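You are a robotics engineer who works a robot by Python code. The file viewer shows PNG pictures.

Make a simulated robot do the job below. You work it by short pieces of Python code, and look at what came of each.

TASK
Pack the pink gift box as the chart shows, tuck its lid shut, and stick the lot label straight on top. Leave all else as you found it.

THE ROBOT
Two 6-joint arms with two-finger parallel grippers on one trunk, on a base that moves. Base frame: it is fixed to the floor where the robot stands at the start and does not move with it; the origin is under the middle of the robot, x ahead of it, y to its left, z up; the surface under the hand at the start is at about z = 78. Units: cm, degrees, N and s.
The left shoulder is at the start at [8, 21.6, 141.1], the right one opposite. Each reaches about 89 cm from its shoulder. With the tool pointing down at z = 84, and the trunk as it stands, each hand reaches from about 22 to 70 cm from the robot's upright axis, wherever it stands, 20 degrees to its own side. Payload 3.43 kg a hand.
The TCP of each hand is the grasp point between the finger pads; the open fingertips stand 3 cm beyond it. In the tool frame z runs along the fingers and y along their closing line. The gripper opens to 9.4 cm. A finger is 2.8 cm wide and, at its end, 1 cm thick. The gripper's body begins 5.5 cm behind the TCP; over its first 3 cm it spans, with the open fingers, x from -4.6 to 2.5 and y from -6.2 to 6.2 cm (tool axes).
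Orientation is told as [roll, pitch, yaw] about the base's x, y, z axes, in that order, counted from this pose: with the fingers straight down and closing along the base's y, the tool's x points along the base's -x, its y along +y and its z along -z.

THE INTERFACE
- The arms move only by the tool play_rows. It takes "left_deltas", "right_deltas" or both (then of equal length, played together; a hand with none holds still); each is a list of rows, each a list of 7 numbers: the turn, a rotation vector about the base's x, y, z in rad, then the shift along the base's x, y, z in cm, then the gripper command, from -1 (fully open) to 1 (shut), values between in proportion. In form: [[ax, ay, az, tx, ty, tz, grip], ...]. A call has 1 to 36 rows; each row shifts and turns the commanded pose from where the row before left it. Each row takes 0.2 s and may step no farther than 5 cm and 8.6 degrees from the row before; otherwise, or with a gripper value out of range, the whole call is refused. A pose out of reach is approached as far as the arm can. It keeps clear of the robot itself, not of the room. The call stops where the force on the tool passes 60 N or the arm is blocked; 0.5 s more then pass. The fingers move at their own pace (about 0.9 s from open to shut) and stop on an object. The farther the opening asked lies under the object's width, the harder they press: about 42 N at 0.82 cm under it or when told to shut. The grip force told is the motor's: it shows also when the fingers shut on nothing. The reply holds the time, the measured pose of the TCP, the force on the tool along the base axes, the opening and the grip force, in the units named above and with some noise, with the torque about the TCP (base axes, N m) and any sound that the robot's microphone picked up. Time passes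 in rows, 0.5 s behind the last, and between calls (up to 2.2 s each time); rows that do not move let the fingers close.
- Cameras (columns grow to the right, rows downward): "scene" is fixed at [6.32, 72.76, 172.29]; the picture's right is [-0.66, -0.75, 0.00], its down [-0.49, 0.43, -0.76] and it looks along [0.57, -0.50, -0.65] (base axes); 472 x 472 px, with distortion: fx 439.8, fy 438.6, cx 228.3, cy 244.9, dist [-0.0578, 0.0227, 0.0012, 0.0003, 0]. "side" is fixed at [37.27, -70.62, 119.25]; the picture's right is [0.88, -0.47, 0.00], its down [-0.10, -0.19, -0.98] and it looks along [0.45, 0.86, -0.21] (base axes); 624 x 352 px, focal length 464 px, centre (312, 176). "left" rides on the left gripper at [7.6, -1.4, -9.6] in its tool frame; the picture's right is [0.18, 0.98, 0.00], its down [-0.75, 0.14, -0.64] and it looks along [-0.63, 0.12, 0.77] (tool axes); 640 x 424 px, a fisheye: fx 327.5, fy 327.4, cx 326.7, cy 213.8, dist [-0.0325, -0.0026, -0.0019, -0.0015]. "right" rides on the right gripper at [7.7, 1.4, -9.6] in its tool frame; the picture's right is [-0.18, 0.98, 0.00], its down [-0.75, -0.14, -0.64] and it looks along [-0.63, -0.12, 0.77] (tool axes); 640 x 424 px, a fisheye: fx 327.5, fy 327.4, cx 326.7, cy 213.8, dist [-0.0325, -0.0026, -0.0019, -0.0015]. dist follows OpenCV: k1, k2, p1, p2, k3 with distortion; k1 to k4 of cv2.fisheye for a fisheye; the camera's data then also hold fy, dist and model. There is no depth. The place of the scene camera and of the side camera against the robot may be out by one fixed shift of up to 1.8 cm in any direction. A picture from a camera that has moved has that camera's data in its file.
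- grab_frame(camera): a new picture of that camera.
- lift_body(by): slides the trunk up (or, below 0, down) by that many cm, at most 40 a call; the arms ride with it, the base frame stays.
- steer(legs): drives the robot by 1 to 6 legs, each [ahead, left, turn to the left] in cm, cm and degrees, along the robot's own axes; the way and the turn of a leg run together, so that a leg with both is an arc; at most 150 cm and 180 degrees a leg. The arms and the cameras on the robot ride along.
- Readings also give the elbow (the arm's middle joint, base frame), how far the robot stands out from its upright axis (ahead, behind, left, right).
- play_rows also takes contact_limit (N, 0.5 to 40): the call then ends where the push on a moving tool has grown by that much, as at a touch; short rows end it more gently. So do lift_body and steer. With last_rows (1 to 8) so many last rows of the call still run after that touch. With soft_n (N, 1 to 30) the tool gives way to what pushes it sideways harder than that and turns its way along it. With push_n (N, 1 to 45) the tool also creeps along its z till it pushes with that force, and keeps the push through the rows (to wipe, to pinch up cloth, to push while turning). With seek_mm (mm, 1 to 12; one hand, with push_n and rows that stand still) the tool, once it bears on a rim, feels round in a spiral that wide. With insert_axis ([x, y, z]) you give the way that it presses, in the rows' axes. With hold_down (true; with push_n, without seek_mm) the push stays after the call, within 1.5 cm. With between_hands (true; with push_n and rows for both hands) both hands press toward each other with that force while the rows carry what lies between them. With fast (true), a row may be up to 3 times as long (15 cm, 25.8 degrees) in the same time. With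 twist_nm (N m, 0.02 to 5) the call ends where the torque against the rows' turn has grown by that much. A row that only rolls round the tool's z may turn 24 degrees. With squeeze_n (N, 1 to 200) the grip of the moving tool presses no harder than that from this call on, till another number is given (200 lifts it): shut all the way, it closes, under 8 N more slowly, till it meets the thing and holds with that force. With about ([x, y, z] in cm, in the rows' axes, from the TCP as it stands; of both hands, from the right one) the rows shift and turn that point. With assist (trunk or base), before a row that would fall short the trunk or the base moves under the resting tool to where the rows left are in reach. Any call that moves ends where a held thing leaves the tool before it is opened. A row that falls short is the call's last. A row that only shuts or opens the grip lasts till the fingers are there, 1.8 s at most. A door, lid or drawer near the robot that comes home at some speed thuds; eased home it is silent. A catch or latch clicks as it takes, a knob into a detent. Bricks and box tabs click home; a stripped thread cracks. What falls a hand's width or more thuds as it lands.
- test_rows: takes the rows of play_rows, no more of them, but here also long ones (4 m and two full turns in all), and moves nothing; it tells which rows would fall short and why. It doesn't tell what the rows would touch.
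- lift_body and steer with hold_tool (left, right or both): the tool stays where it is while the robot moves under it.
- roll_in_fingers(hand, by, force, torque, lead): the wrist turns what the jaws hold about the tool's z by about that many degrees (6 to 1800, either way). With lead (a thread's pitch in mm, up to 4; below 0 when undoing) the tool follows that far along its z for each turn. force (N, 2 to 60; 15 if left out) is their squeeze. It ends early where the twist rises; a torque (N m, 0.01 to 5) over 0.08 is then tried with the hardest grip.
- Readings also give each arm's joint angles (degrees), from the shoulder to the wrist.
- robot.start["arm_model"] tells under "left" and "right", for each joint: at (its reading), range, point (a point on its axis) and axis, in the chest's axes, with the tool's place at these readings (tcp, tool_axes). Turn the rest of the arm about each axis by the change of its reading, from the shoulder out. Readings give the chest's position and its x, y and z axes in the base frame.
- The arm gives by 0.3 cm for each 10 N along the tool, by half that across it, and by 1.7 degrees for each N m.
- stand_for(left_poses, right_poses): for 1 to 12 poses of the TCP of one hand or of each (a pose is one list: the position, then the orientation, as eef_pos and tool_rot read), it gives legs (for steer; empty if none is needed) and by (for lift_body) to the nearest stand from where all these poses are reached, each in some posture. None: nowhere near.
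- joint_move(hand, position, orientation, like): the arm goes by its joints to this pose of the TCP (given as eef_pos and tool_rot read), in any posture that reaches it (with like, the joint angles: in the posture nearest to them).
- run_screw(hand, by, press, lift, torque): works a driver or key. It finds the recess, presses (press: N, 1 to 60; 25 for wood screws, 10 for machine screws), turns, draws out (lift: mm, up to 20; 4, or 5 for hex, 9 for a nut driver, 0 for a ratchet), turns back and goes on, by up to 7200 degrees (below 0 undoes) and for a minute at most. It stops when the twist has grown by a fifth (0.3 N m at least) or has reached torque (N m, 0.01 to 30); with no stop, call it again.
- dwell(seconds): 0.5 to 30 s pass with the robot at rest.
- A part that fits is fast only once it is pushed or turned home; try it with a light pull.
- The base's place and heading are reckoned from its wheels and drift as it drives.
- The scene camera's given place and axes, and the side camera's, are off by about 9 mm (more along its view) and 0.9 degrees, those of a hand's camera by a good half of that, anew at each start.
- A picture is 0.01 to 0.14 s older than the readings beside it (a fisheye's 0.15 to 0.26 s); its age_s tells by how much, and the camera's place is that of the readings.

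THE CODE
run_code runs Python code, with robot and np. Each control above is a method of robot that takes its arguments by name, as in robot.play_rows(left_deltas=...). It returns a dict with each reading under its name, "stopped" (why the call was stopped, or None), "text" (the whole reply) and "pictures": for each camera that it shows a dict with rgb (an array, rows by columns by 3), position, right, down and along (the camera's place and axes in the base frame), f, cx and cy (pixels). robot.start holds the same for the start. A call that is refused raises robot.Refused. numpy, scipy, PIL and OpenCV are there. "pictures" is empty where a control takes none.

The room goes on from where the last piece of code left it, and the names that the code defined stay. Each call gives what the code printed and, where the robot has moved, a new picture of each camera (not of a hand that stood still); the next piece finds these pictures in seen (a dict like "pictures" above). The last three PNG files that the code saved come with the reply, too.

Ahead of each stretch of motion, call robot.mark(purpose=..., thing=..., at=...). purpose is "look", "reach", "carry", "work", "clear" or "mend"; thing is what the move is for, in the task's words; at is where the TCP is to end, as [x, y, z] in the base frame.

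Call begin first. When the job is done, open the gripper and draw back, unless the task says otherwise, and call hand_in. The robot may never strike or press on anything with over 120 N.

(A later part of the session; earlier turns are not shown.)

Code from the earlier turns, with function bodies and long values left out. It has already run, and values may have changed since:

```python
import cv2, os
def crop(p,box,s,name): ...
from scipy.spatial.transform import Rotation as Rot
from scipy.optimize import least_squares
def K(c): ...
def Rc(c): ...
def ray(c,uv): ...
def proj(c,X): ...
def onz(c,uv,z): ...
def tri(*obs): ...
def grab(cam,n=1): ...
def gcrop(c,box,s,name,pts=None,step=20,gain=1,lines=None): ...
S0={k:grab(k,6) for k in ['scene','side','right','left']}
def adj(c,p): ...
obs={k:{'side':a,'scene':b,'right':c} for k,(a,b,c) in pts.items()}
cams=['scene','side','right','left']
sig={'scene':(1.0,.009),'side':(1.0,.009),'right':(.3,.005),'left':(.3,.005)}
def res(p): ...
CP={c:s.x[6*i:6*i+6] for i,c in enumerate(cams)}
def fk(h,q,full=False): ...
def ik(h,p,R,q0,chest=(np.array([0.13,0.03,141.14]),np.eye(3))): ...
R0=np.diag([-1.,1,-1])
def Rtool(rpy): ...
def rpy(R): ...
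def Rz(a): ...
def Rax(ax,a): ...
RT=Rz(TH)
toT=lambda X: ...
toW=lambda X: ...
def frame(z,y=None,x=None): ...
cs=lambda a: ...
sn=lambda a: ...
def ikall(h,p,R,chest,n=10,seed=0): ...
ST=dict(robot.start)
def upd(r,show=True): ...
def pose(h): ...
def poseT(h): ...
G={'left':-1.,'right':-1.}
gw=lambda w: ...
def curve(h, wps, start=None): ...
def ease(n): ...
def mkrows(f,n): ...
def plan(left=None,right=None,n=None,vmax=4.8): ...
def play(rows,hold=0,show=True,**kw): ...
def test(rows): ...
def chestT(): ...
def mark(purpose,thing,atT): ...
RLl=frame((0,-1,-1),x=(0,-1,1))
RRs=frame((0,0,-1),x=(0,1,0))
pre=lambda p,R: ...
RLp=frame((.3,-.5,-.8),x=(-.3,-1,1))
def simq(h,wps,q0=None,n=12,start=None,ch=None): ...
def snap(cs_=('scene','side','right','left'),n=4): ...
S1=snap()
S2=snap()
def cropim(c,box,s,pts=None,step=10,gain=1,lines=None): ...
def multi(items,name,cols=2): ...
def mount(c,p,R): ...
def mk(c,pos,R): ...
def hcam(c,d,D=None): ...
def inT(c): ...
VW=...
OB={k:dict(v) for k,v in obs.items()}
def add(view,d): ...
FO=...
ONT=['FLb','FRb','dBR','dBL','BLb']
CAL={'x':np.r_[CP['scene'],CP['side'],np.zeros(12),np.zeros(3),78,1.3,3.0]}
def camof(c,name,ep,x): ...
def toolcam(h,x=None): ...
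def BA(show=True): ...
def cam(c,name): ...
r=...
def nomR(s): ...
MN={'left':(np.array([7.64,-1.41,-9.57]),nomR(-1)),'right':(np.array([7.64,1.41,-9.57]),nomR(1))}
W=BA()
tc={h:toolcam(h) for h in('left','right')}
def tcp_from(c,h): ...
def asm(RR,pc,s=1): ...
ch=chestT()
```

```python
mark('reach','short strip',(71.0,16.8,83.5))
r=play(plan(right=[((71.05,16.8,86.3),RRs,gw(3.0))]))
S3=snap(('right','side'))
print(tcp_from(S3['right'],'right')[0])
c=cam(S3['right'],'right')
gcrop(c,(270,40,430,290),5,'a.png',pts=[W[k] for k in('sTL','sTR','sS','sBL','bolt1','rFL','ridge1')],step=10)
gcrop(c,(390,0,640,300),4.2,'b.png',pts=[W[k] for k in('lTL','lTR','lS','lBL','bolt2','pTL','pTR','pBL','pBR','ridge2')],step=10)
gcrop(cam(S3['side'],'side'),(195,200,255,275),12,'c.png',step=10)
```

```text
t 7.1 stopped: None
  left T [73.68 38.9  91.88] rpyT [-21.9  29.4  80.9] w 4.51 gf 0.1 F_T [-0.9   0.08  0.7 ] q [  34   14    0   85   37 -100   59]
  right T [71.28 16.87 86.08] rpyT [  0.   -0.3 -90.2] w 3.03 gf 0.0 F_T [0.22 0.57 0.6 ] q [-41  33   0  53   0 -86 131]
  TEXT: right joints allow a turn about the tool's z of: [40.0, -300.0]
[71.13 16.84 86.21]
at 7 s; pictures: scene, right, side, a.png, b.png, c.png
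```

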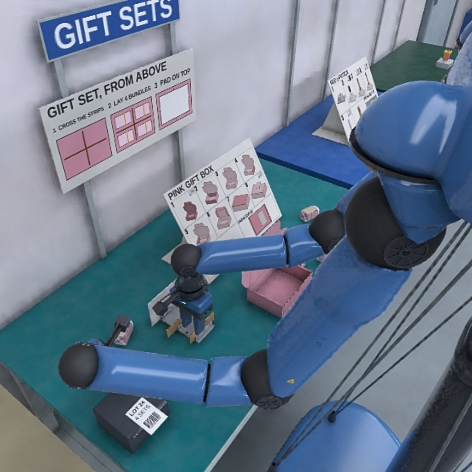

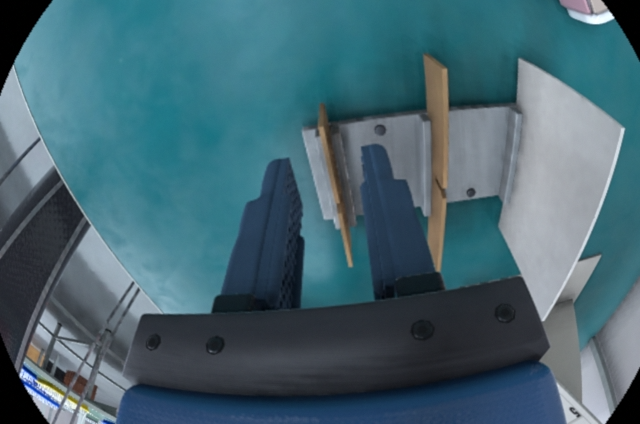

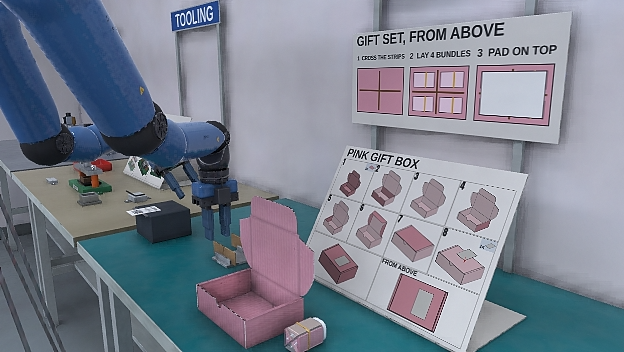

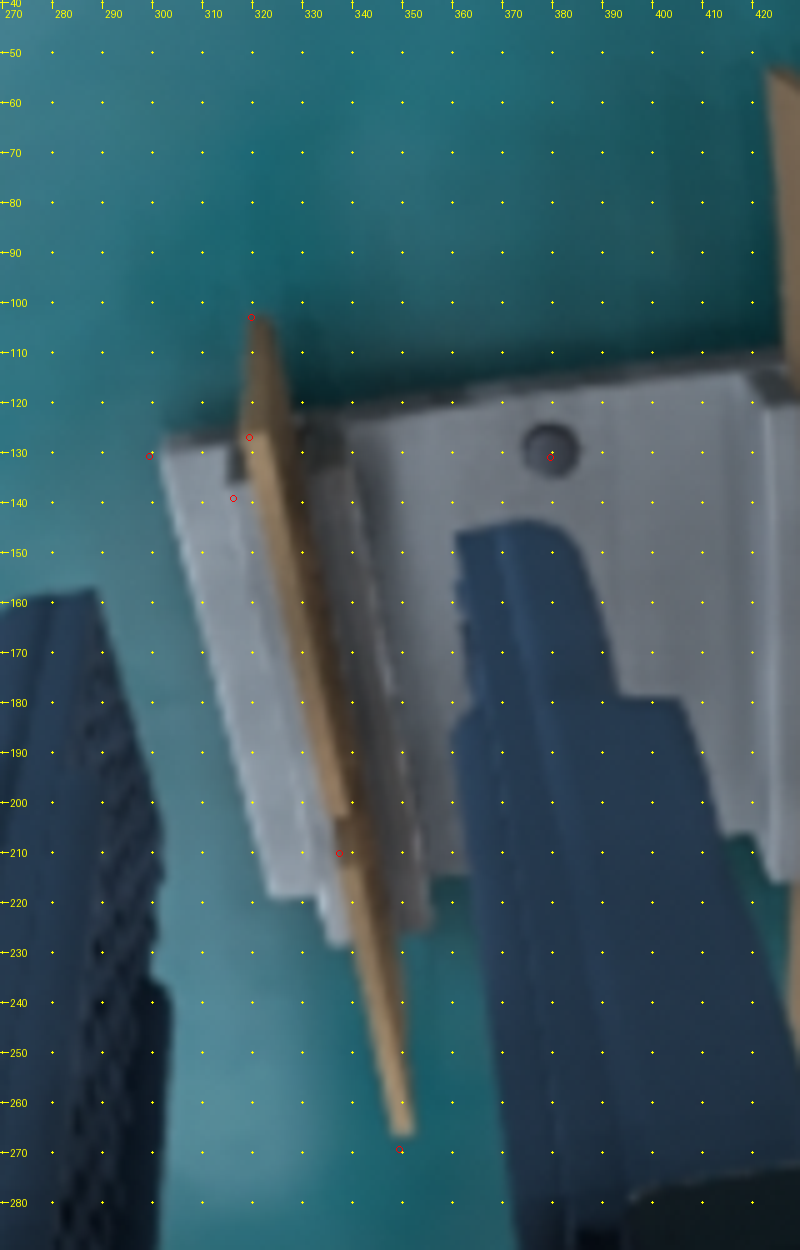

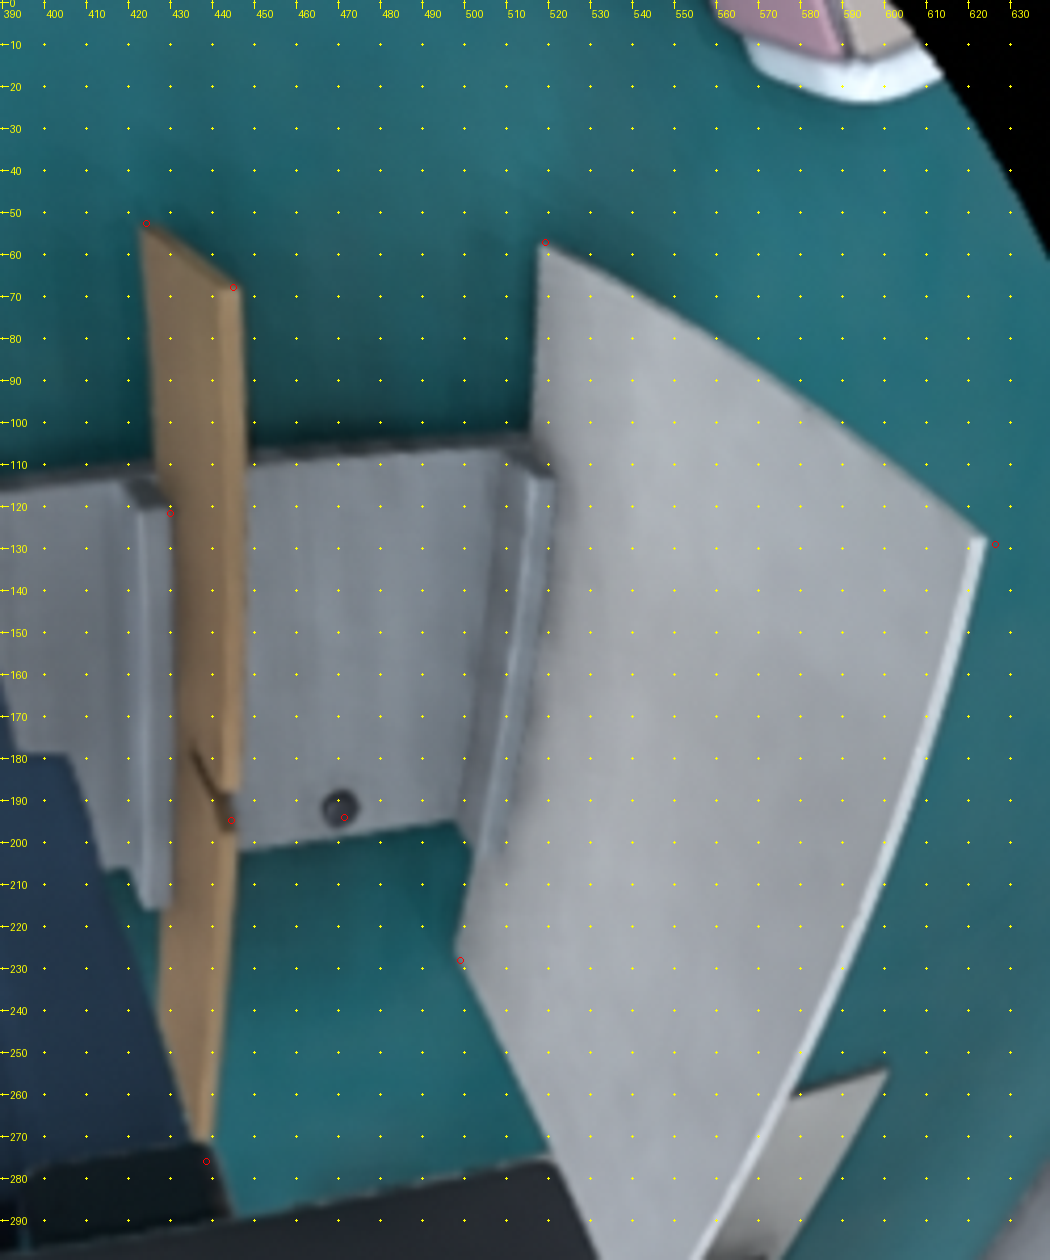

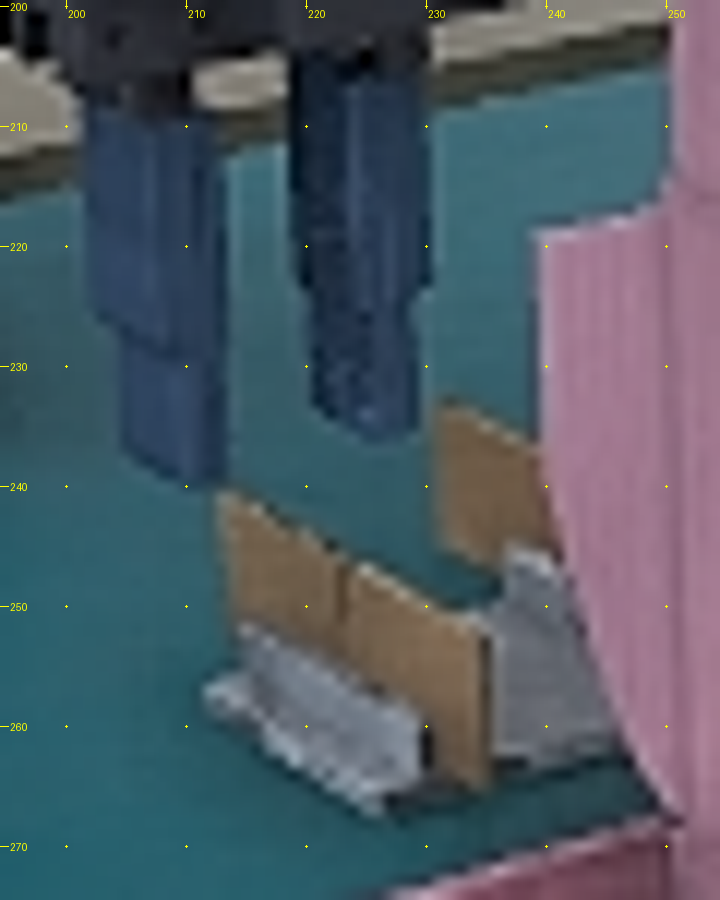

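```python
VW['r3']=(S3['right'],'right',1)
add('r3',dict(sTL=(321,125.7),sTR=(350,266.7),sBL=(321.5,102.3),sS=(338,207.7),bolt1=(379.7,129.7),rFL=(301.5,129),lTL=(444.3,68),lBL=(424.5,53),lS=(443.7,193),bolt2=(470.5,192),pTL=(622.5,127.5),pBL=(517.8,57.3),pBR=(497.7,226.5)))
FO+=[('right',1,-1.515,(288.7,157.3)),('right',1,1.515,(360.5,146.3))]
p3,R3=tcp_from(S3['right'],'right')
KN=[('side',toW(p3+R3@[-1.35,-1.515,3]),(213.3,240)),('side',toW(p3+R3@[-1.35,1.515,3]),(224,236.2)),('side',toW(p3+R3@[1.35,1.515,3]),(220.5,233.3))]
CAL['x']=np.r_[CAL['x'][:30],0.04]
def BA(show=True):
    nm=[n for n in OB if len(OB[n])>1]; x0=CAL['x']
    X0=np.array([tri(*[(camof(*VW[v],x0),uv) for v,uv in OB[n].items()])[0] for n in nm])
    per={v:([i for i,n in enumerate(nm) if v in OB[n]],np.array([OB[n][v] for n in nm if v in OB[n]])) for v in VW}
    def res(p):
        X=p[31:].reshape(-1,3); r=[]
        for v,(ii,uv) in per.items():
            if ii: r+=list(((proj(camof(*VW[v],p),X[ii])-uv)/.7).ravel())
        for i,n in enumerate(nm):
            if n in ONT: r.append((X[i,2]-p[27])/.1)
        tc={h:toolcam(h,p) for h in('left','right')}
        for h,sx,y,uv in FO: r+=list((proj(tc[h],(sx*p[28],y+np.sign(y)*p[30],p[29]))-uv)/.6)
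        for v,x,uv in KN: r+=list((proj(camof(*VW[v],p),x)-uv)/.5)
        for i,c in enumerate(cams): r+=list(p[6*i:6*i+3]/sig[c][0])+list(p[6*i+3:6*i+6]/sig[c][1])
        r+=[p[24]/.5,p[25]/.5,p[26]/.5,(p[27]-78)/.5,(p[28]-1.3)/.1,(p[29]-3)/.06,p[30]/.05]
        return np.array(r)
    s=least_squares(res,np.r_[x0,X0.ravel()],loss='soft_l1',max_nfev=30)
    CAL['x']=s.x[:31]; XX=s.x[31:].reshape(-1,3); WW=dict(zip(nm,toT(XX)))
    if show:
        for i,c in enumerate(cams): print(c,s.x[6*i:6*i+3],np.degrees(s.x[6*i+3:6*i+6]))
        print('drift,zt,xt,zf,dy',s.x[24:31],'rms',np.sqrt(np.mean(s.fun**2)))
        for v,(ii,uv) in per.items():
            if ii: print(v,np.abs(proj(camof(*VW[v],s.x),XX[ii])-uv).mean().round(2),end='; ')
        print(); print('; '.join('%s %s'%(n,WW[n]) for n in nm))
        tc={h:toolcam(h) for h in('left','right')}; p=s.x
        print([(proj(tc[h],(sx*p[28],y+np.sign(y)*p[30],p[29]))-uv).round(1).tolist() for h,sx,y,uv in FO],[(proj(camof(*VW[v],p),x)-uv).round(1).tolist() for v,x,uv in KN])
    return WW
W=BA()
def sync(h,c=None):
    c=c or grab(h); p,R=tcp_from(c,h); ST[h+'_eef_pos']=toW(p); ST[h+'_tool_rot']=rpy(RT@R); return p,R
```

```text
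scene [ 1.61 -1.01 -0.76] [ 0.19 -0.44 -1.29]
side [ 0.35  0.97 -0.01] [ 0.45  0.03 -0.44]
right [-0.18 -0.19 -0.18] [-0.64 -0.23  0.05]
left [-0.77 -0.21  0.06] [ 0.88  0.76 -0.25]
drift,zt,xt,zf,dy [ 0.33  0.5  -0.17 78.3   1.33  2.83  0.06] rms 0.8343865673327943
scene 0.21; side 0.32; right 0.39; left 0.24; r1 0.54; l1 0.31; r2 0.41; l2 0.17; r3 0.41; 
FLt [56.49 -2.54 83.01]; FLb [56.34 -2.48 78.28]; FRt [ 56.28 -19.14  83.02]; FRb [ 56.36 -19.14  78.29]; BLt [67.83 -2.59 83.01]; BRt [ 67.64 -19.21  83.08]; sTL [71.07 18.78 82.  ]; sTR [71.01  8.86 81.97]; sBL [71.02 18.76 78.76]; sBR [70.91  8.86 78.91]; lTL [76.96 20.84 82.05]; lTR [77.03  6.76 81.98]; lBL [76.93 20.86 78.87]; pTL [82.9  20.38 87.79]; pTR [82.76  7.24 87.9 ]; pBL [82.81 20.47 78.88]; LabFL [67.   44.53 85.62]; LabFR [66.72 39.53 85.8 ]; LabNR [59.25 39.59 85.71]; LabNL [59.5  44.55 85.47]; dT [62.79 36.22 85.37]; dBR [62.76 36.19 78.3 ]; dBL [62.96 47.88 78.32]; chart [80.39 -1.02 78.43]; BLb [67.69 -2.43 78.31]; wingL [67.59  0.51 92.2 ]; wingR [ 67.31 -22.38  92.19]; lidTL [67.53 -3.73 93.89]; lidTR [ 67.49 -18.11  94.  ]; pBR [82.84  7.21 78.8 ]; bolt1 [74.01 16.6  78.92]; rFL [69.55 17.19 78.39]; sS [71.04 13.82 81.94]; lS [76.93 13.83 81.99]; bolt2 [80.05 10.9  78.61]; iBR [ 67.24 -18.65  78.47]; ridge1 [70.51 17.35 80.3 ]; ridge2 [76.7  17.23 79.88]
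[[0.2, -0.0], [-0.5, -0.0], [0.2, 0.3], [1.0, 0.2], [-0.3, -0.3], [-2.2, 0.7], [0.7, -0.3], [1.3, -1.0], [-0.1, 0.5], [0.5, -0.8], [-1.0, -0.2], [0.0, 0.2], [-0.1, -0.5]] [[1.1, 0.1], [2.2, 1.0], [0.1, 1.0]]
at 7 s; pictures: none, as the robot has not moved
```

```python
sync('right')
mark('reach','short strip',(71.04,16.8,83.35))
r=play(plan(right=[((71.04,16.8,83.35),RRs,gw(2.0))],n=3),contact_limit=6)
S4=snap(('right',)); print(sync('right'))
if not r['stopped']:
    r=play({'right_deltas':[[0,0,0,0,0,0,1]]},hold=1)
S5=snap(('right',)); print(sync('right'))
multi([(S4['right'],(280,110,400,320),5),(S5['right'],(280,110,400,320),5)],'a.png')
```

```text
t 9.2 stopped: None
  left T [73.68 38.89 91.88] rpyT [-21.9  29.4  80.9] w 4.51 gf 0.0 F_T [-0.28 -0.35  0.6 ] q [  34   14    0   85   37 -100   59]
  right T [71.17 16.75 83.4 ] rpyT [  0.    0.2 -90.1] w 1.99 gf 0.0 F_T [-0.04  0.31  0.  ] q [-41  34   0  45   0 -80 131]
  TEXT: right joints allow a turn about the tool's z of: [40.0, -300.0]
(array([71.22, 16.75, 83.42]), array([[ 0.,  1.,  0.],
       [ 1., -0.,  0.],
       [ 0.,  0., -1.]]))
t 10.1 stopped: None
  left T [73.67 38.9  91.88] rpyT [-21.9  29.4  80.9] w 4.51 gf 0.0 F_T [-0.45  0.29  0.4 ] q [  34   14    0   85   37 -100   59]
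  right T [71.11 16.85 83.38] rpyT [  0.    0.2 -90.1] w 0.12 gf 42.1 F_T [-0.26 -0.25 -0.1 ] q [-41  34   0  46   0 -80 131]
  TEXT: right joints allow a turn about the tool's z of: [40.0, -300.0]
(array([71.08, 16.71, 83.37]), array([[ 0.,  1.,  0.],
       [ 1., -0.,  0.],
       [ 0.,  0., -1.]]))
at 10 s; pictures: scene, right, side, a.png
```

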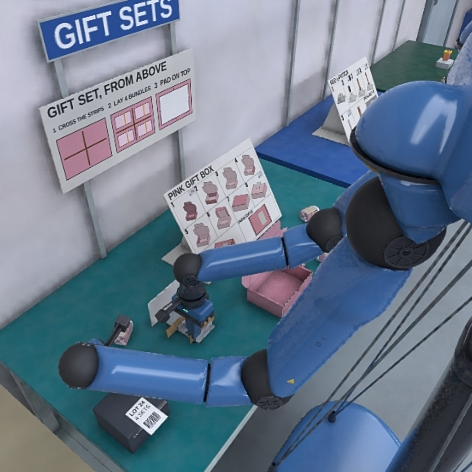

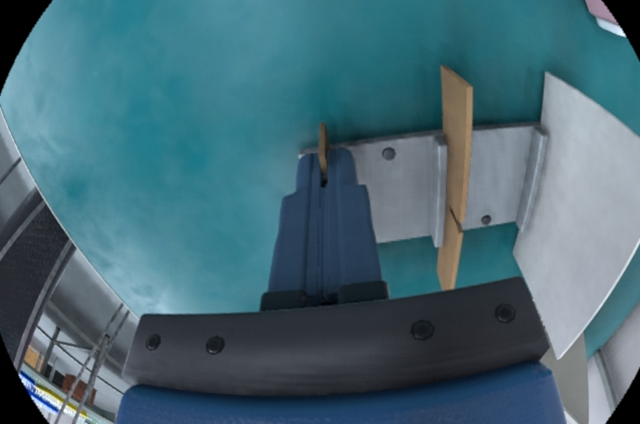

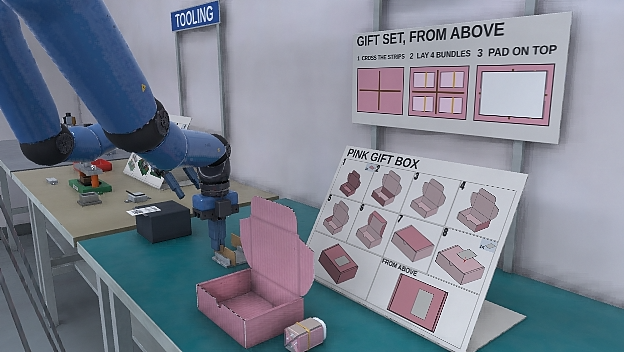

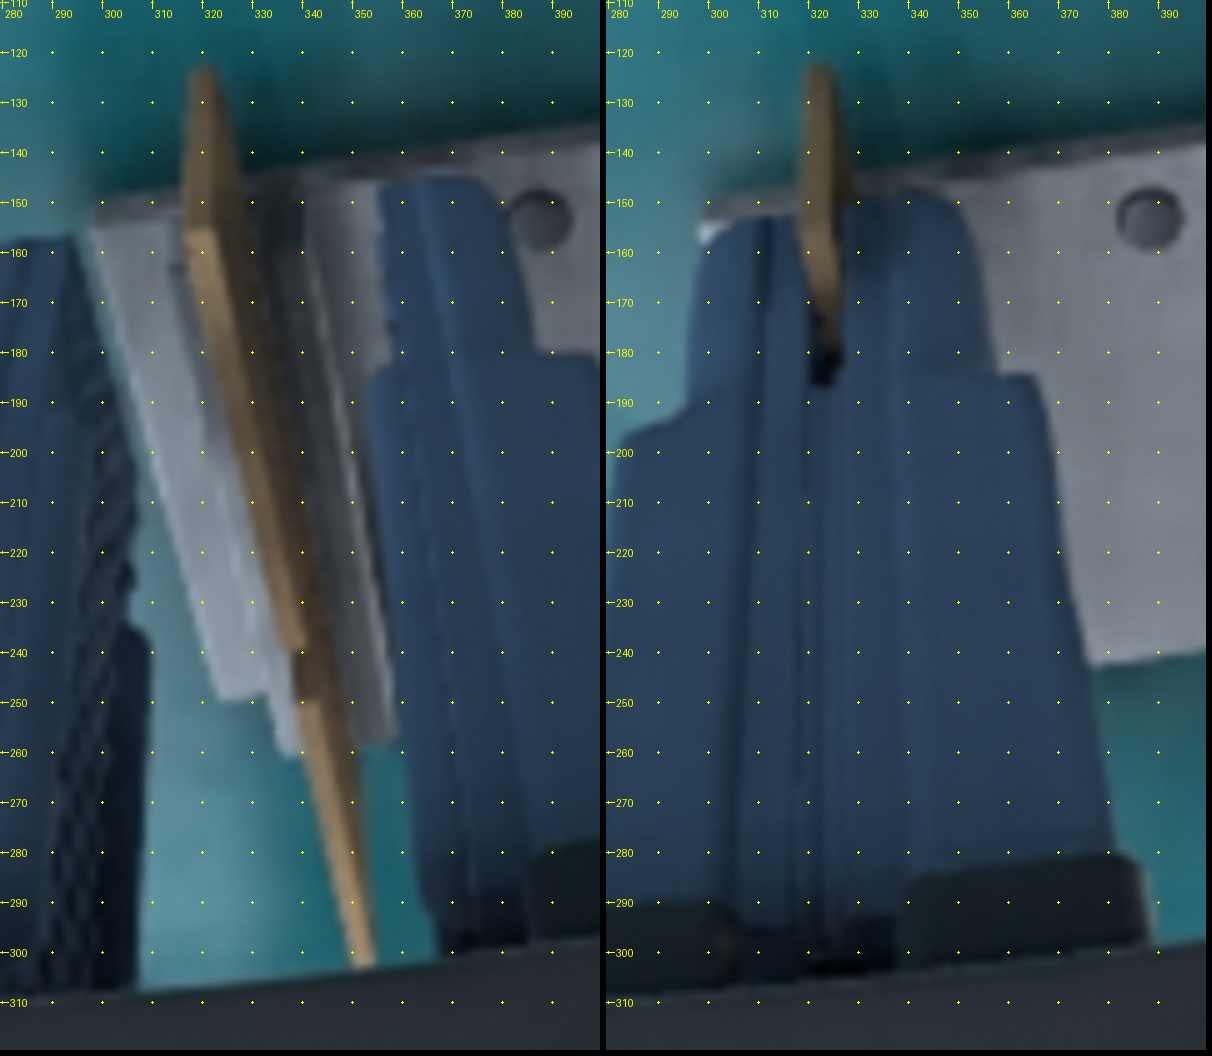

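```python
pR5,RR5=sync('right'); sync('left')
VW['r4']=(S4['right'],'right',1)
add('r4',dict(sTL=(319.5,155.3),sS=(340,244.7),bolt1=(387.5,153.5),rFL=(297,154.7),sBL=(320.5,122.7)))
FO+=[('right',1,-.995,(294.5,156.5)),('right',1,.995,(355.3,146.8))]
A_S=np.array([-2.91,0,1.39])   # slot mouth of the short strip in the right tool frame
RRa=Rz(15)@Rax((1,0,0),30)@R0; PC=np.array([58,3,96.]); pRa=PC-RRa@A_S
zL=RLl[:,2]; pLg=np.array([76.96,21.1,82.7]); pLh=pLg-5.5*zL
rows=plan(right=[(pR5+[0,0,4],None),((65,15,93),Rz(25)@RRs),((58,8,96.5),Rax((1,0,0),18)@Rz(70)@RRs),(pRa,RRa)],
 left=[((74,37.5,91.5),None),((75.5,32,90),Rot.from_matrix([RLp,RLl]).mean().as_matrix()),(pLh,RLl,gw(3))],n=22)
test(rows)
a=np.array(rows['left_deltas']);b=np.array(rows['right_deltas'])
print(np.c_[toT(np.cumsum(a[:,3:6],0))+poseT('left')[0],toT(np.cumsum(b[:,3:6],0))+poseT('right')[0]])
```

```text
22 rows: every row is in reach
[[73.77 38.64 92.   71.08 16.71 84.39]
 [73.84 38.26 91.82 71.08 16.71 86.3 ]
 [73.96 37.68 91.57 70.98 16.69 88.14]
 [74.13 36.96 91.32 69.85 16.43 89.93]
 [74.31 36.25 91.11 68.   15.97 91.34]
 [74.5  35.56 90.93 66.08 15.41 92.41]
 [74.7  34.88 90.77 64.7  14.85 93.19]
 [74.9  34.21 90.62 63.59 14.19 93.85]
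 [75.1  33.53 90.45 62.55 13.42 94.44]
 [75.29 32.84 90.26 61.57 12.55 94.96]
 [75.47 32.14 90.05 60.65 11.61 95.41]
 [75.64 31.41 89.79 59.81 10.62 95.8 ]
 [75.81 30.68 89.5  59.05  9.6  96.12]
 [75.97 29.95 89.19 58.36  8.59 96.38]
 [76.13 29.2  88.85 57.77  7.6  96.57]
 [76.29 28.45 88.49 57.21  6.58 96.75]
 [76.45 27.7  88.1  56.7   5.52 96.91]
 [76.6  26.93 87.69 56.24  4.43 97.04]
 [76.75 26.16 87.26 55.84  3.31 97.14]
 [76.85 25.58 86.93 55.58  2.45 97.19]
 [76.92 25.19 86.7  55.44  1.87 97.2 ]
 [76.96 24.99 86.59 55.37  1.58 97.2 ]]
at 10 s; pictures: scene, side
```

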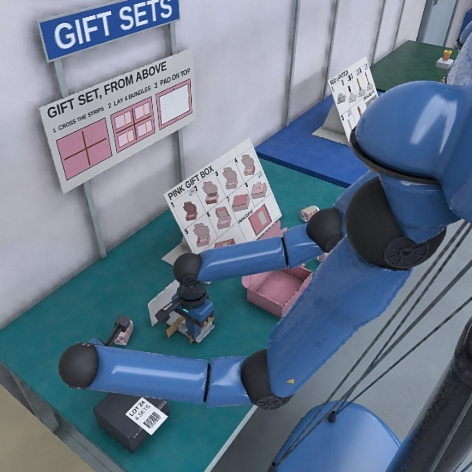

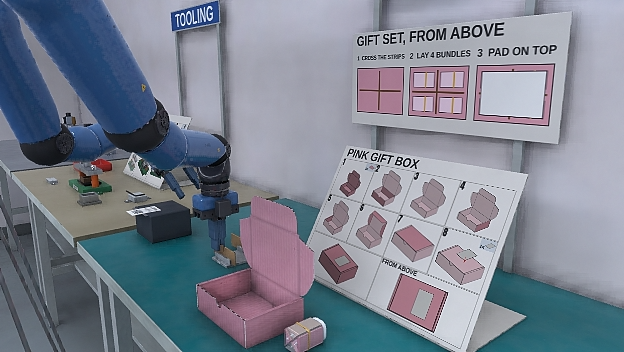

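```python
mark('carry','short strip',pRa)
r=play(rows)
S6=snap(); print(sync('left')[0],sync('right')[0])
c=cam(S6['left'],'left')
gcrop(c,(240,0,420,220),5.5,'a.png',pts=[W[k] for k in('lTL','lTR','lS','lBL','bolt1','bolt2','rFL')],step=10)
gcrop(c,(20,0,260,220),4.5,'b.png',pts=[W[k] for k in('pTL','pTR','pBL','pBR','bolt2')],step=10)
```

```text
t 15.0 stopped: None
  left T [76.96 25.07 86.51] rpyT [-0.3 44.8 89.6] w 3.0 gf 0.1 F_T [0.57 0.8  0.  ] q [ 18  24   0  58  43 -96  71]
  right T [55.16  1.62 97.16] rpyT [30.1  0.3 15.5] w 0.12 gf 42.0 F_T [0.28 0.35 1.2 ] q [ -21   -7    0  122   32 -110   18]
  TEXT: left joints allow a turn about the tool's z of: [240.0, -100.0] | right joints allow a turn about the tool's z of: [150.0, -190.0]
[76.98 24.89 86.54] [55.12  1.56 97.23]
at 15 s; pictures: scene, right, left, side, a.png, b.png
```

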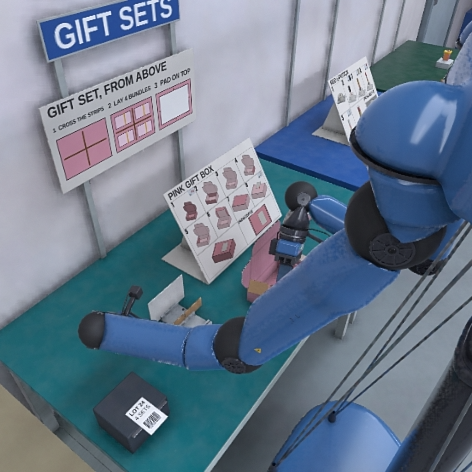

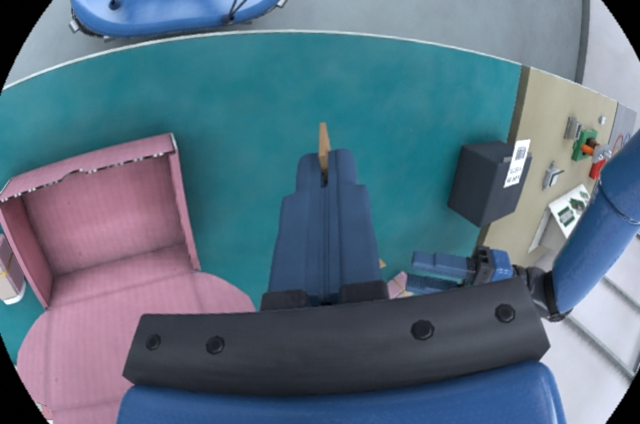

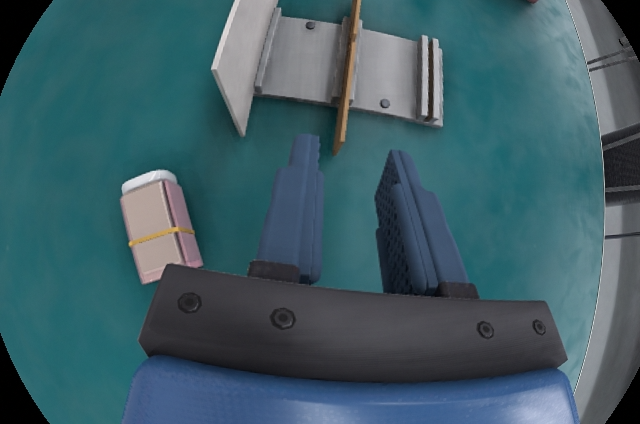

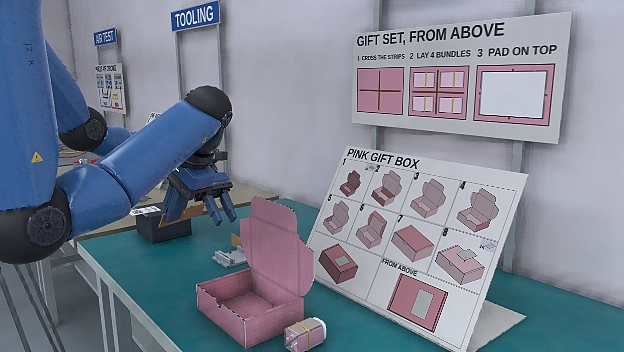

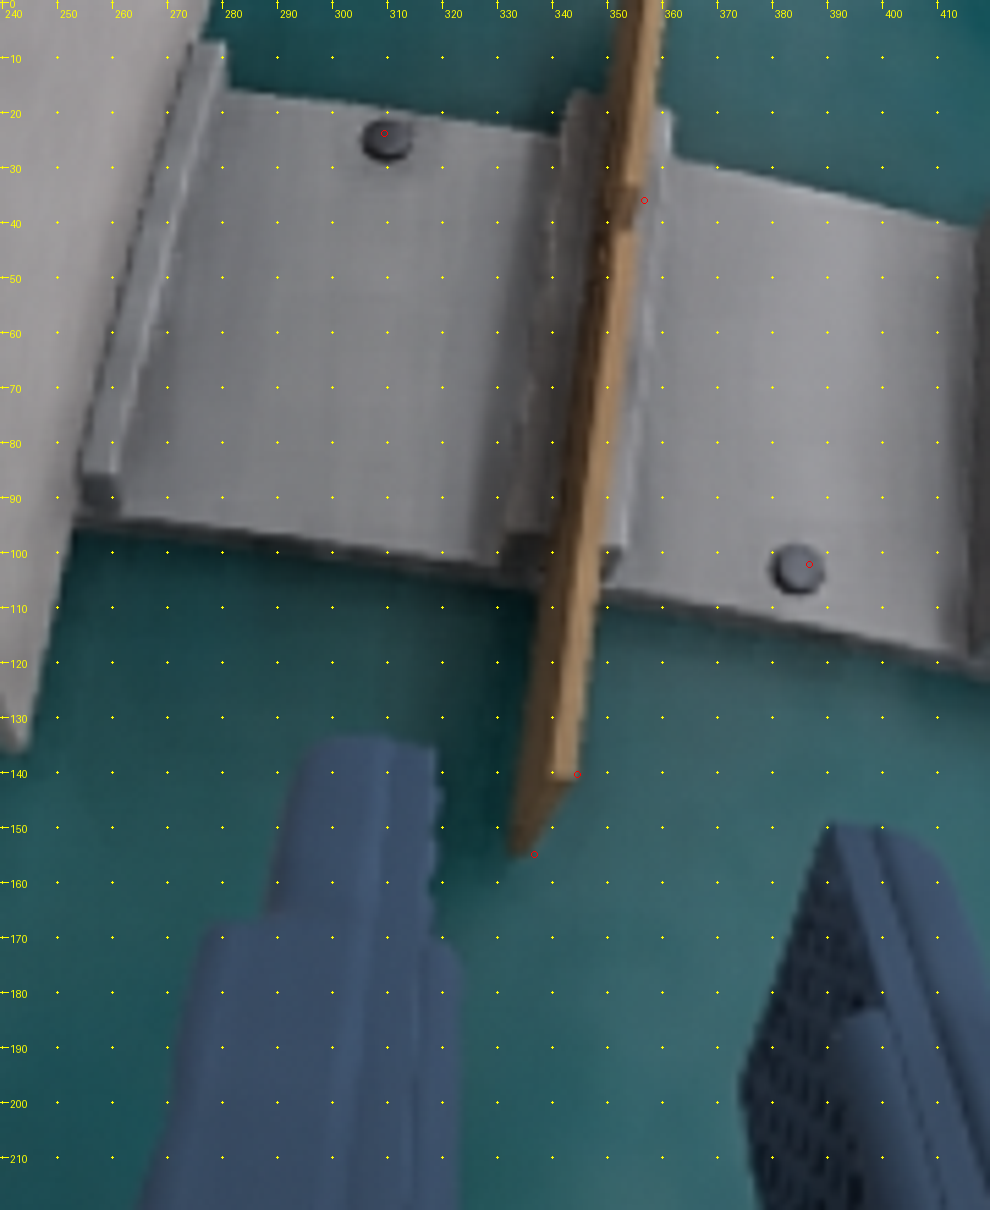

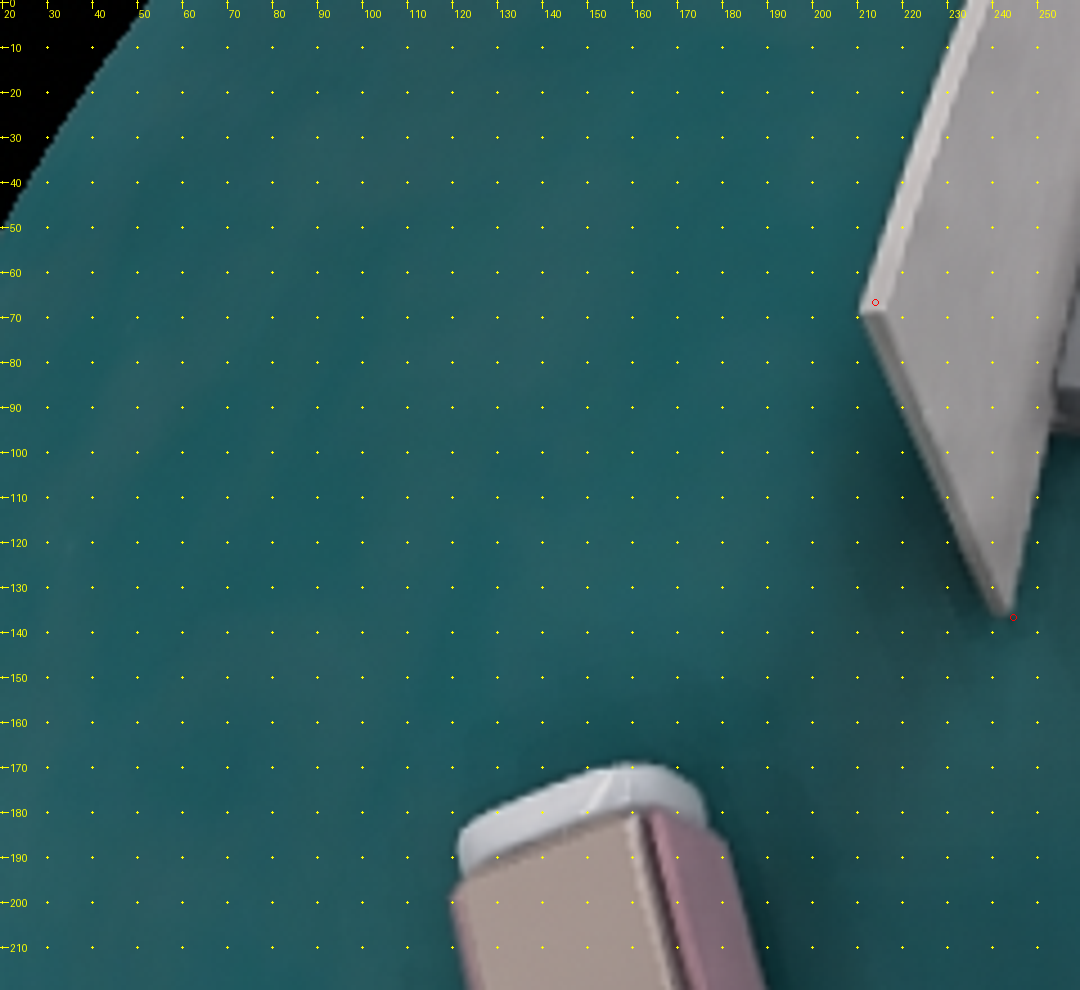

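```python
VW['l6']=(S6['left'],'left',1); VW['r6']=(S6['right'],'right',1)
add('l6',dict(lTL=(342,141.5),lBL=(333.8,155.3),lS=(353.5,37.3),bolt1=(384.6,102.7),bolt2=(310,24.5),pTL=(213.3,68.7),pBL=(242.5,136.5)))
FO+=[('left',1,-1.5,(318.5,135.7)),('left',1,1.5,(390,149.3)),('left',-1,1.5,(374,196))]
W=BA()
c=cam(S6['right'],'right')
gcrop(c,(0,120,260,330),5,'a.png',pts=[W[k] for k in('FLt','FLb','FRt','FRb','BLt','BRt','iBR')],step=10)
gcrop(c,(440,125,540,235),8,'b.png',pts=[W[k] for k in('LabFL','LabFR','LabNR','LabNL','dT','dBR')],step=10)
```

```text
scene [ 1.47 -1.17 -0.66] [ 0.26 -0.46 -1.2 ]
side [0.34 0.92 0.11] [ 0.39  0.03 -0.44]
right [-0.17 -0.25 -0.21] [-0.55 -0.22 -0.04]
left [-0.81 -0.24 -0.01] [ 0.92  0.65 -0.26]
drift,zt,xt,zf,dy [ 0.35  0.45 -0.09 78.28  1.34  2.91  0.08] rms 1.1931094800257243
scene 0.21; side 0.34; right 0.51; left 0.28; r1 0.48; l1 0.39; r2 0.52; l2 0.18; r3 0.45; r4 1.26; l6 0.39; 
FLt [56.49 -2.53 83.02]; FLb [56.36 -2.47 78.27]; FRt [ 56.29 -19.12  83.03]; FRb [ 56.38 -19.13  78.28]; BLt [67.85 -2.57 83.02]; BRt [ 67.66 -19.21  83.09]; sTL [71.11 18.77 81.96]; sTR [71.02  8.88 81.97]; sBL [71.08 18.74 78.69]; sBR [70.89  8.86 78.94]; lTL [77.03 20.85 81.95]; lTR [77.11  6.69 81.89]; lBL [77.02 20.84 78.69]; pTL [82.95 20.4  87.75]; pTR [82.79  7.23 87.89]; pBL [82.94 20.45 78.74]; LabFL [66.99 44.53 85.6 ]; LabFR [66.69 39.51 85.79]; LabNR [59.19 39.57 85.73]; LabNL [59.48 44.54 85.45]; dT [62.77 36.21 85.36]; dBR [62.75 36.19 78.28]; dBL [62.94 47.89 78.3 ]; chart [80.49 -1.03 78.37]; BLb [67.74 -2.44 78.29]; wingL [67.6   0.51 92.22]; wingR [ 67.34 -22.36  92.23]; lidTL [67.54 -3.72 93.91]; lidTR [ 67.52 -18.09  94.02]; pBR [82.87  7.19 78.77]; bolt1 [74.08 16.57 78.82]; rFL [69.59 17.14 78.34]; sS [71.09 13.78 81.88]; lS [77.03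 13.72 81.77]; bolt2 [80.   11.03 78.78]; iBR [ 67.26 -18.64  78.51]; ridge1 [70.52 17.36 80.25]; ridge2 [76.73 17.22 79.82]
[[0.1, 0.2], [-0.8, -0.1], [-0.3, 0.5], [0.6, 0.3], [-0.2, -0.3], [-1.9, 0.6], [0.3, -0.5], [0.9, -1.3], [-0.2, 0.4], [0.6, -0.9], [-1.0, -0.5], [-0.5, 0.3], [0.0, -0.5], [5.2, -0.9], [-6.7, 0.8], [-0.7, 0.5], [-0.2, -0.8], [0.2, 0.2]] [[1.1, 0.0], [2.2, 1.0], [0.0, 1.0]]
at 15 s; pictures: a.png, b.png
```

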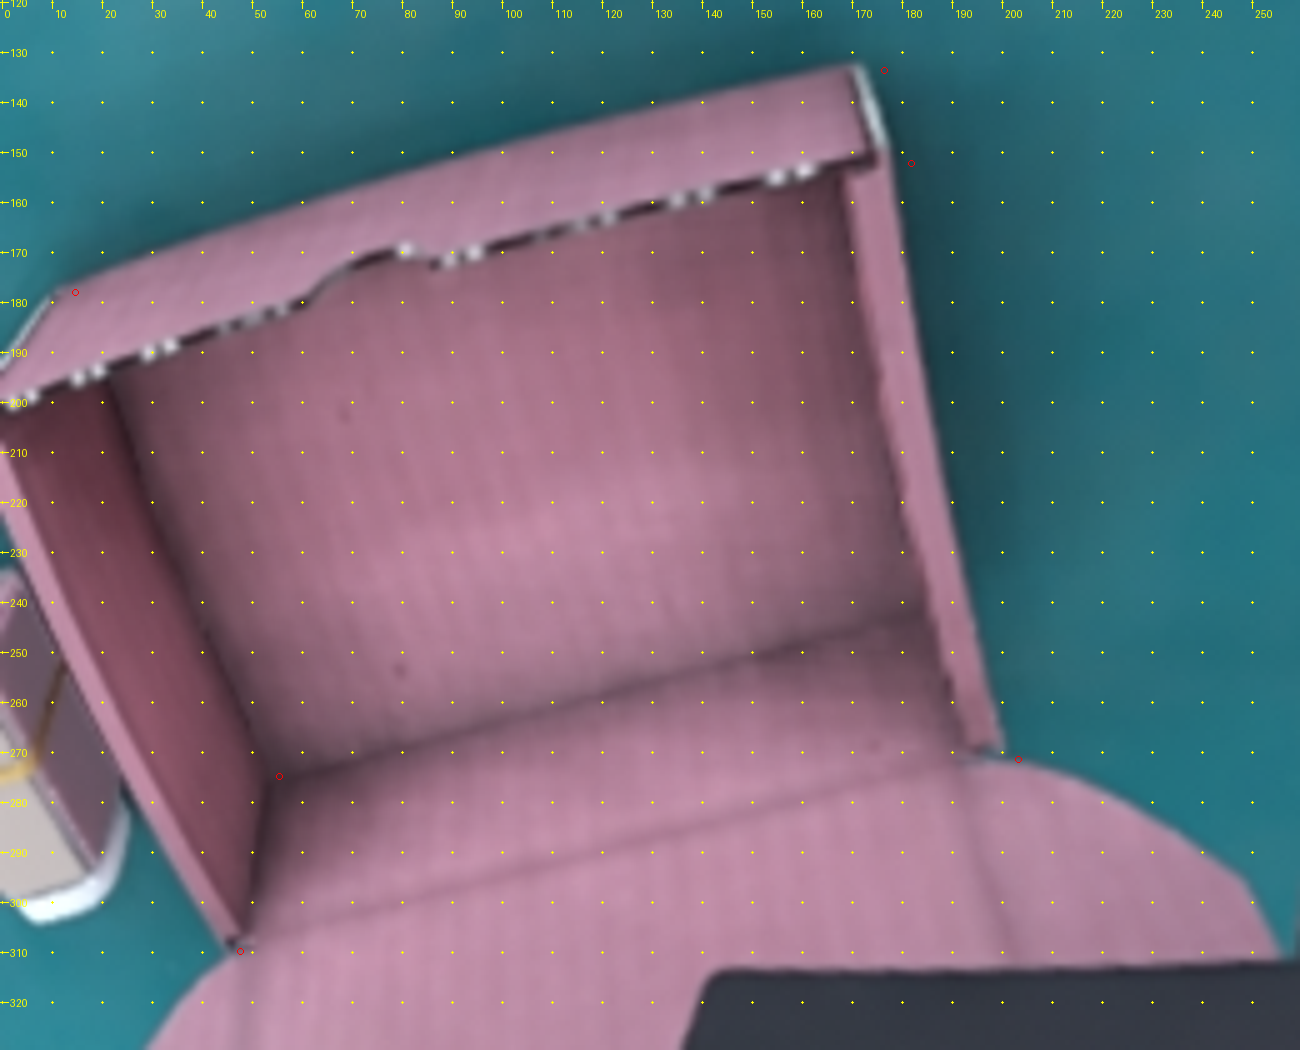

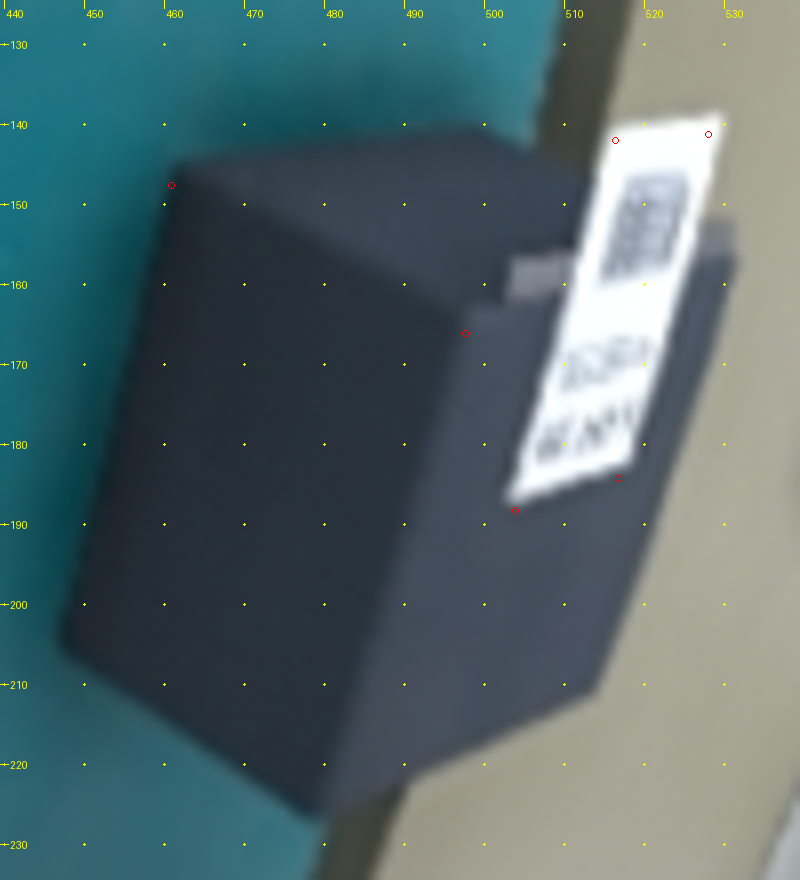

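```python
del VW['r4']
for k in OB: OB[k].pop('r4',None)
FO=[f for f in FO if abs(abs(f[2])-.995)>1e-6]
a=grab('right',4); b=grab('left',4)
print(np.abs(a['rgb'].astype(float)-S6['right']['rgb']).mean(),a['position']-S6['right']['position'],np.abs(b['rgb'].astype(float)-S6['left']['rgb']).mean(),b['position']-S6['left']['position'])
def shift(a,b,box):
    f=lambda c:cv2.cvtColor(c['rgb'],cv2.COLOR_RGB2GRAY).astype(np.float32)[box[1]:box[3],box[0]:box[2]]
    return cv2.phaseCorrelate(f(a),f(b),cv2.createHanningWindow((box[2]-box[0],box[3]-box[1]),cv2.CV_32F))
print(shift(S6['right'],a,(0,120,250,300)),shift(S6['left'],b,(200,0,460,130)))
add('r6',dict(FLb=(172,132.3),FLt=(177.3,150.5),FRb=(10,177.5),BLt=(200.3,269.7),BRt=(45,309),iBR=(53,275),LabNR=(515.7,140),LabNL=(529.8,138.5),LabFR=(502.7,187.5),LabFL=(518.3,182.3),dBR=(460.8,144.5),dT=(497.5,163.3)))
W=BA()
```

```text
5.186690497248428 [0. 0. 0.] 4.323191823899371 [0. 0. 0.]
((0.010830701371517648, 0.016688362126728862), 0.9189846608479818) ((0.016601452139411776, 0.4871291601848924), 0.9982504656547054)
scene [ 0.89 -1.09 -0.58] [ 0.15 -0.52 -1.02]
side [0.47 0.28 0.1 ] [ 0.39 -0.03 -0.22]
right [-0.16 -0.32 -0.04] [-0.41 -0.17  0.06]
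left [-0.8  -0.26  0.14] [ 0.84  0.64 -0.23]
drift,zt,xt,zf,dy [ 0.26  0.18  0.08 78.12  1.33  2.93  0.05] rms 0.9110688142168094
scene 0.19; side 0.34; right 0.71; left 0.34; r1 0.86; l1 0.47; r2 0.44; l2 0.11; r3 0.42; l6 0.35; r6 0.28; 
FLt [56.4  -2.76 82.91]; FLb [56.27 -2.73 78.12]; FRt [ 56.33 -19.35  82.86]; FRb [ 56.34 -19.49  78.14]; BLt [67.72 -2.74 82.87]; BRt [ 67.67 -19.44  82.94]; sTL [71.03 18.68 81.72]; sTR [70.98  8.73 81.77]; sBL [70.99 18.65 78.46]; sBR [70.8   8.7  78.78]; lTL [77.01 20.76 81.71]; lTR [77.13  6.49 81.64]; lBL [77.01 20.72 78.39]; pTL [82.97 20.3  87.51]; pTR [82.82  7.07 87.66]; pBL [82.95 20.34 78.45]; LabFL [66.68 44.63 85.54]; LabFR [66.66 39.52 85.45]; LabNR [59.06 39.57 85.38]; LabNL [59.09 44.62 85.41]; dT [62.51 36.19 85.12]; dBR [62.44 36.15 78.1 ]; dBL [62.67 47.93 78.14]; chart [80.55 -1.24 78.12]; BLb [67.59 -2.61 78.12]; wingL [67.53  0.36 92.12]; wingR [ 67.34 -22.64  92.07]; lidTL [67.49 -3.9  93.82]; lidTR [ 67.51 -18.35  93.95]; pBR [82.89  7.02 78.53]; bolt1 [74.03 16.44 78.53]; rFL [69.51 17.01 78.  ]; sS [71.02 13.62 81.61]; lS [77.03 13.58 81.53]; bolt2 [79.99 10.91 78.56]; iBR [ 67.3  -18.84  78.42]; ridge1 [70.47 17.2  79.95]; ridge2 [76.72 17.08 79.52]
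[[-0.2, 0.0], [-0.2, 0.0], [-0.1, 0.4], [0.8, 0.1], [-0.3, -0.2], [-2.1, 0.5], [0.5, -0.3], [1.1, -1.2], [0.1, 0.4], [0.4, -0.9], [-1.1, -0.5], [-0.1, 0.2], [-0.2, -0.4], [-0.2, 0.6], [-0.6, -0.8], [-0.1, 0.2]] [[1.3, -0.7], [2.4, 0.2], [0.3, 0.3]]
at 15 s; pictures: none, as the robot has not moved
```

```python
sync('left')
pLg=np.array([77.02,21.0,82.55])
mark('reach','long strip',pLg)
r=play(plan(left=[(pLg,RLl,gw(2.6))],n=4),hold=1)
S7=snap(('left',)); print(sync('left')[0])
r=play({'left_deltas':[[0,0,0,0,0,0,1]]},hold=1)
S8=snap(('left',)); pL8,RL8=sync('left'); print(pL8)
c=cam(S8['left'],'left')
multi([(S7['left'],(300,40,420,240),5),(c,(300,40,420,240),5,dict(pts=[W[k] for k in('lTL','lTR','lS','lBL')]))],'a.png')
```

```text
t 16.5 stopped: None
  left T [76.79 21.18 82.21] rpyT [-0.2 44.9 90. ] w 2.62 gf 0.0 F_T [ 0.59  0.39 -0.4 ] q [ 14  24   0  49  44 -87  69]
  right T [55.19  1.63 97.21] rpyT [30.   0.3 15.4] w 0.12 gf 41.8 F_T [ 0.23 -0.35 -0.5 ] q [ -21   -7    0  122   32 -110   18]
  TEXT: left joints allow a turn about the tool's z of: [240.0, -100.0]
[76.81 21.03 82.43]
t 17.4 stopped: None
  left T [76.97 21.27 82.37] rpyT [-0.5 44.9 90. ] w 0.14 gf 41.8 F_T [ 2.96 -0.49 -0.5 ] q [ 14  24   0  49  44 -87  69]
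  right T [55.28  1.63 97.33] rpyT [30.   0.4 15.5] w 0.12 gf 41.9 F_T [-0.29 -0.45  0.4 ] q [ -21   -7    0  122   32 -110   18]
  TEXT: left joints allow a turn about the tool's z of: [240.0, -100.0]
[77.06 21.11 82.4 ]
at 17 s; pictures: scene, left, side, a.png
```

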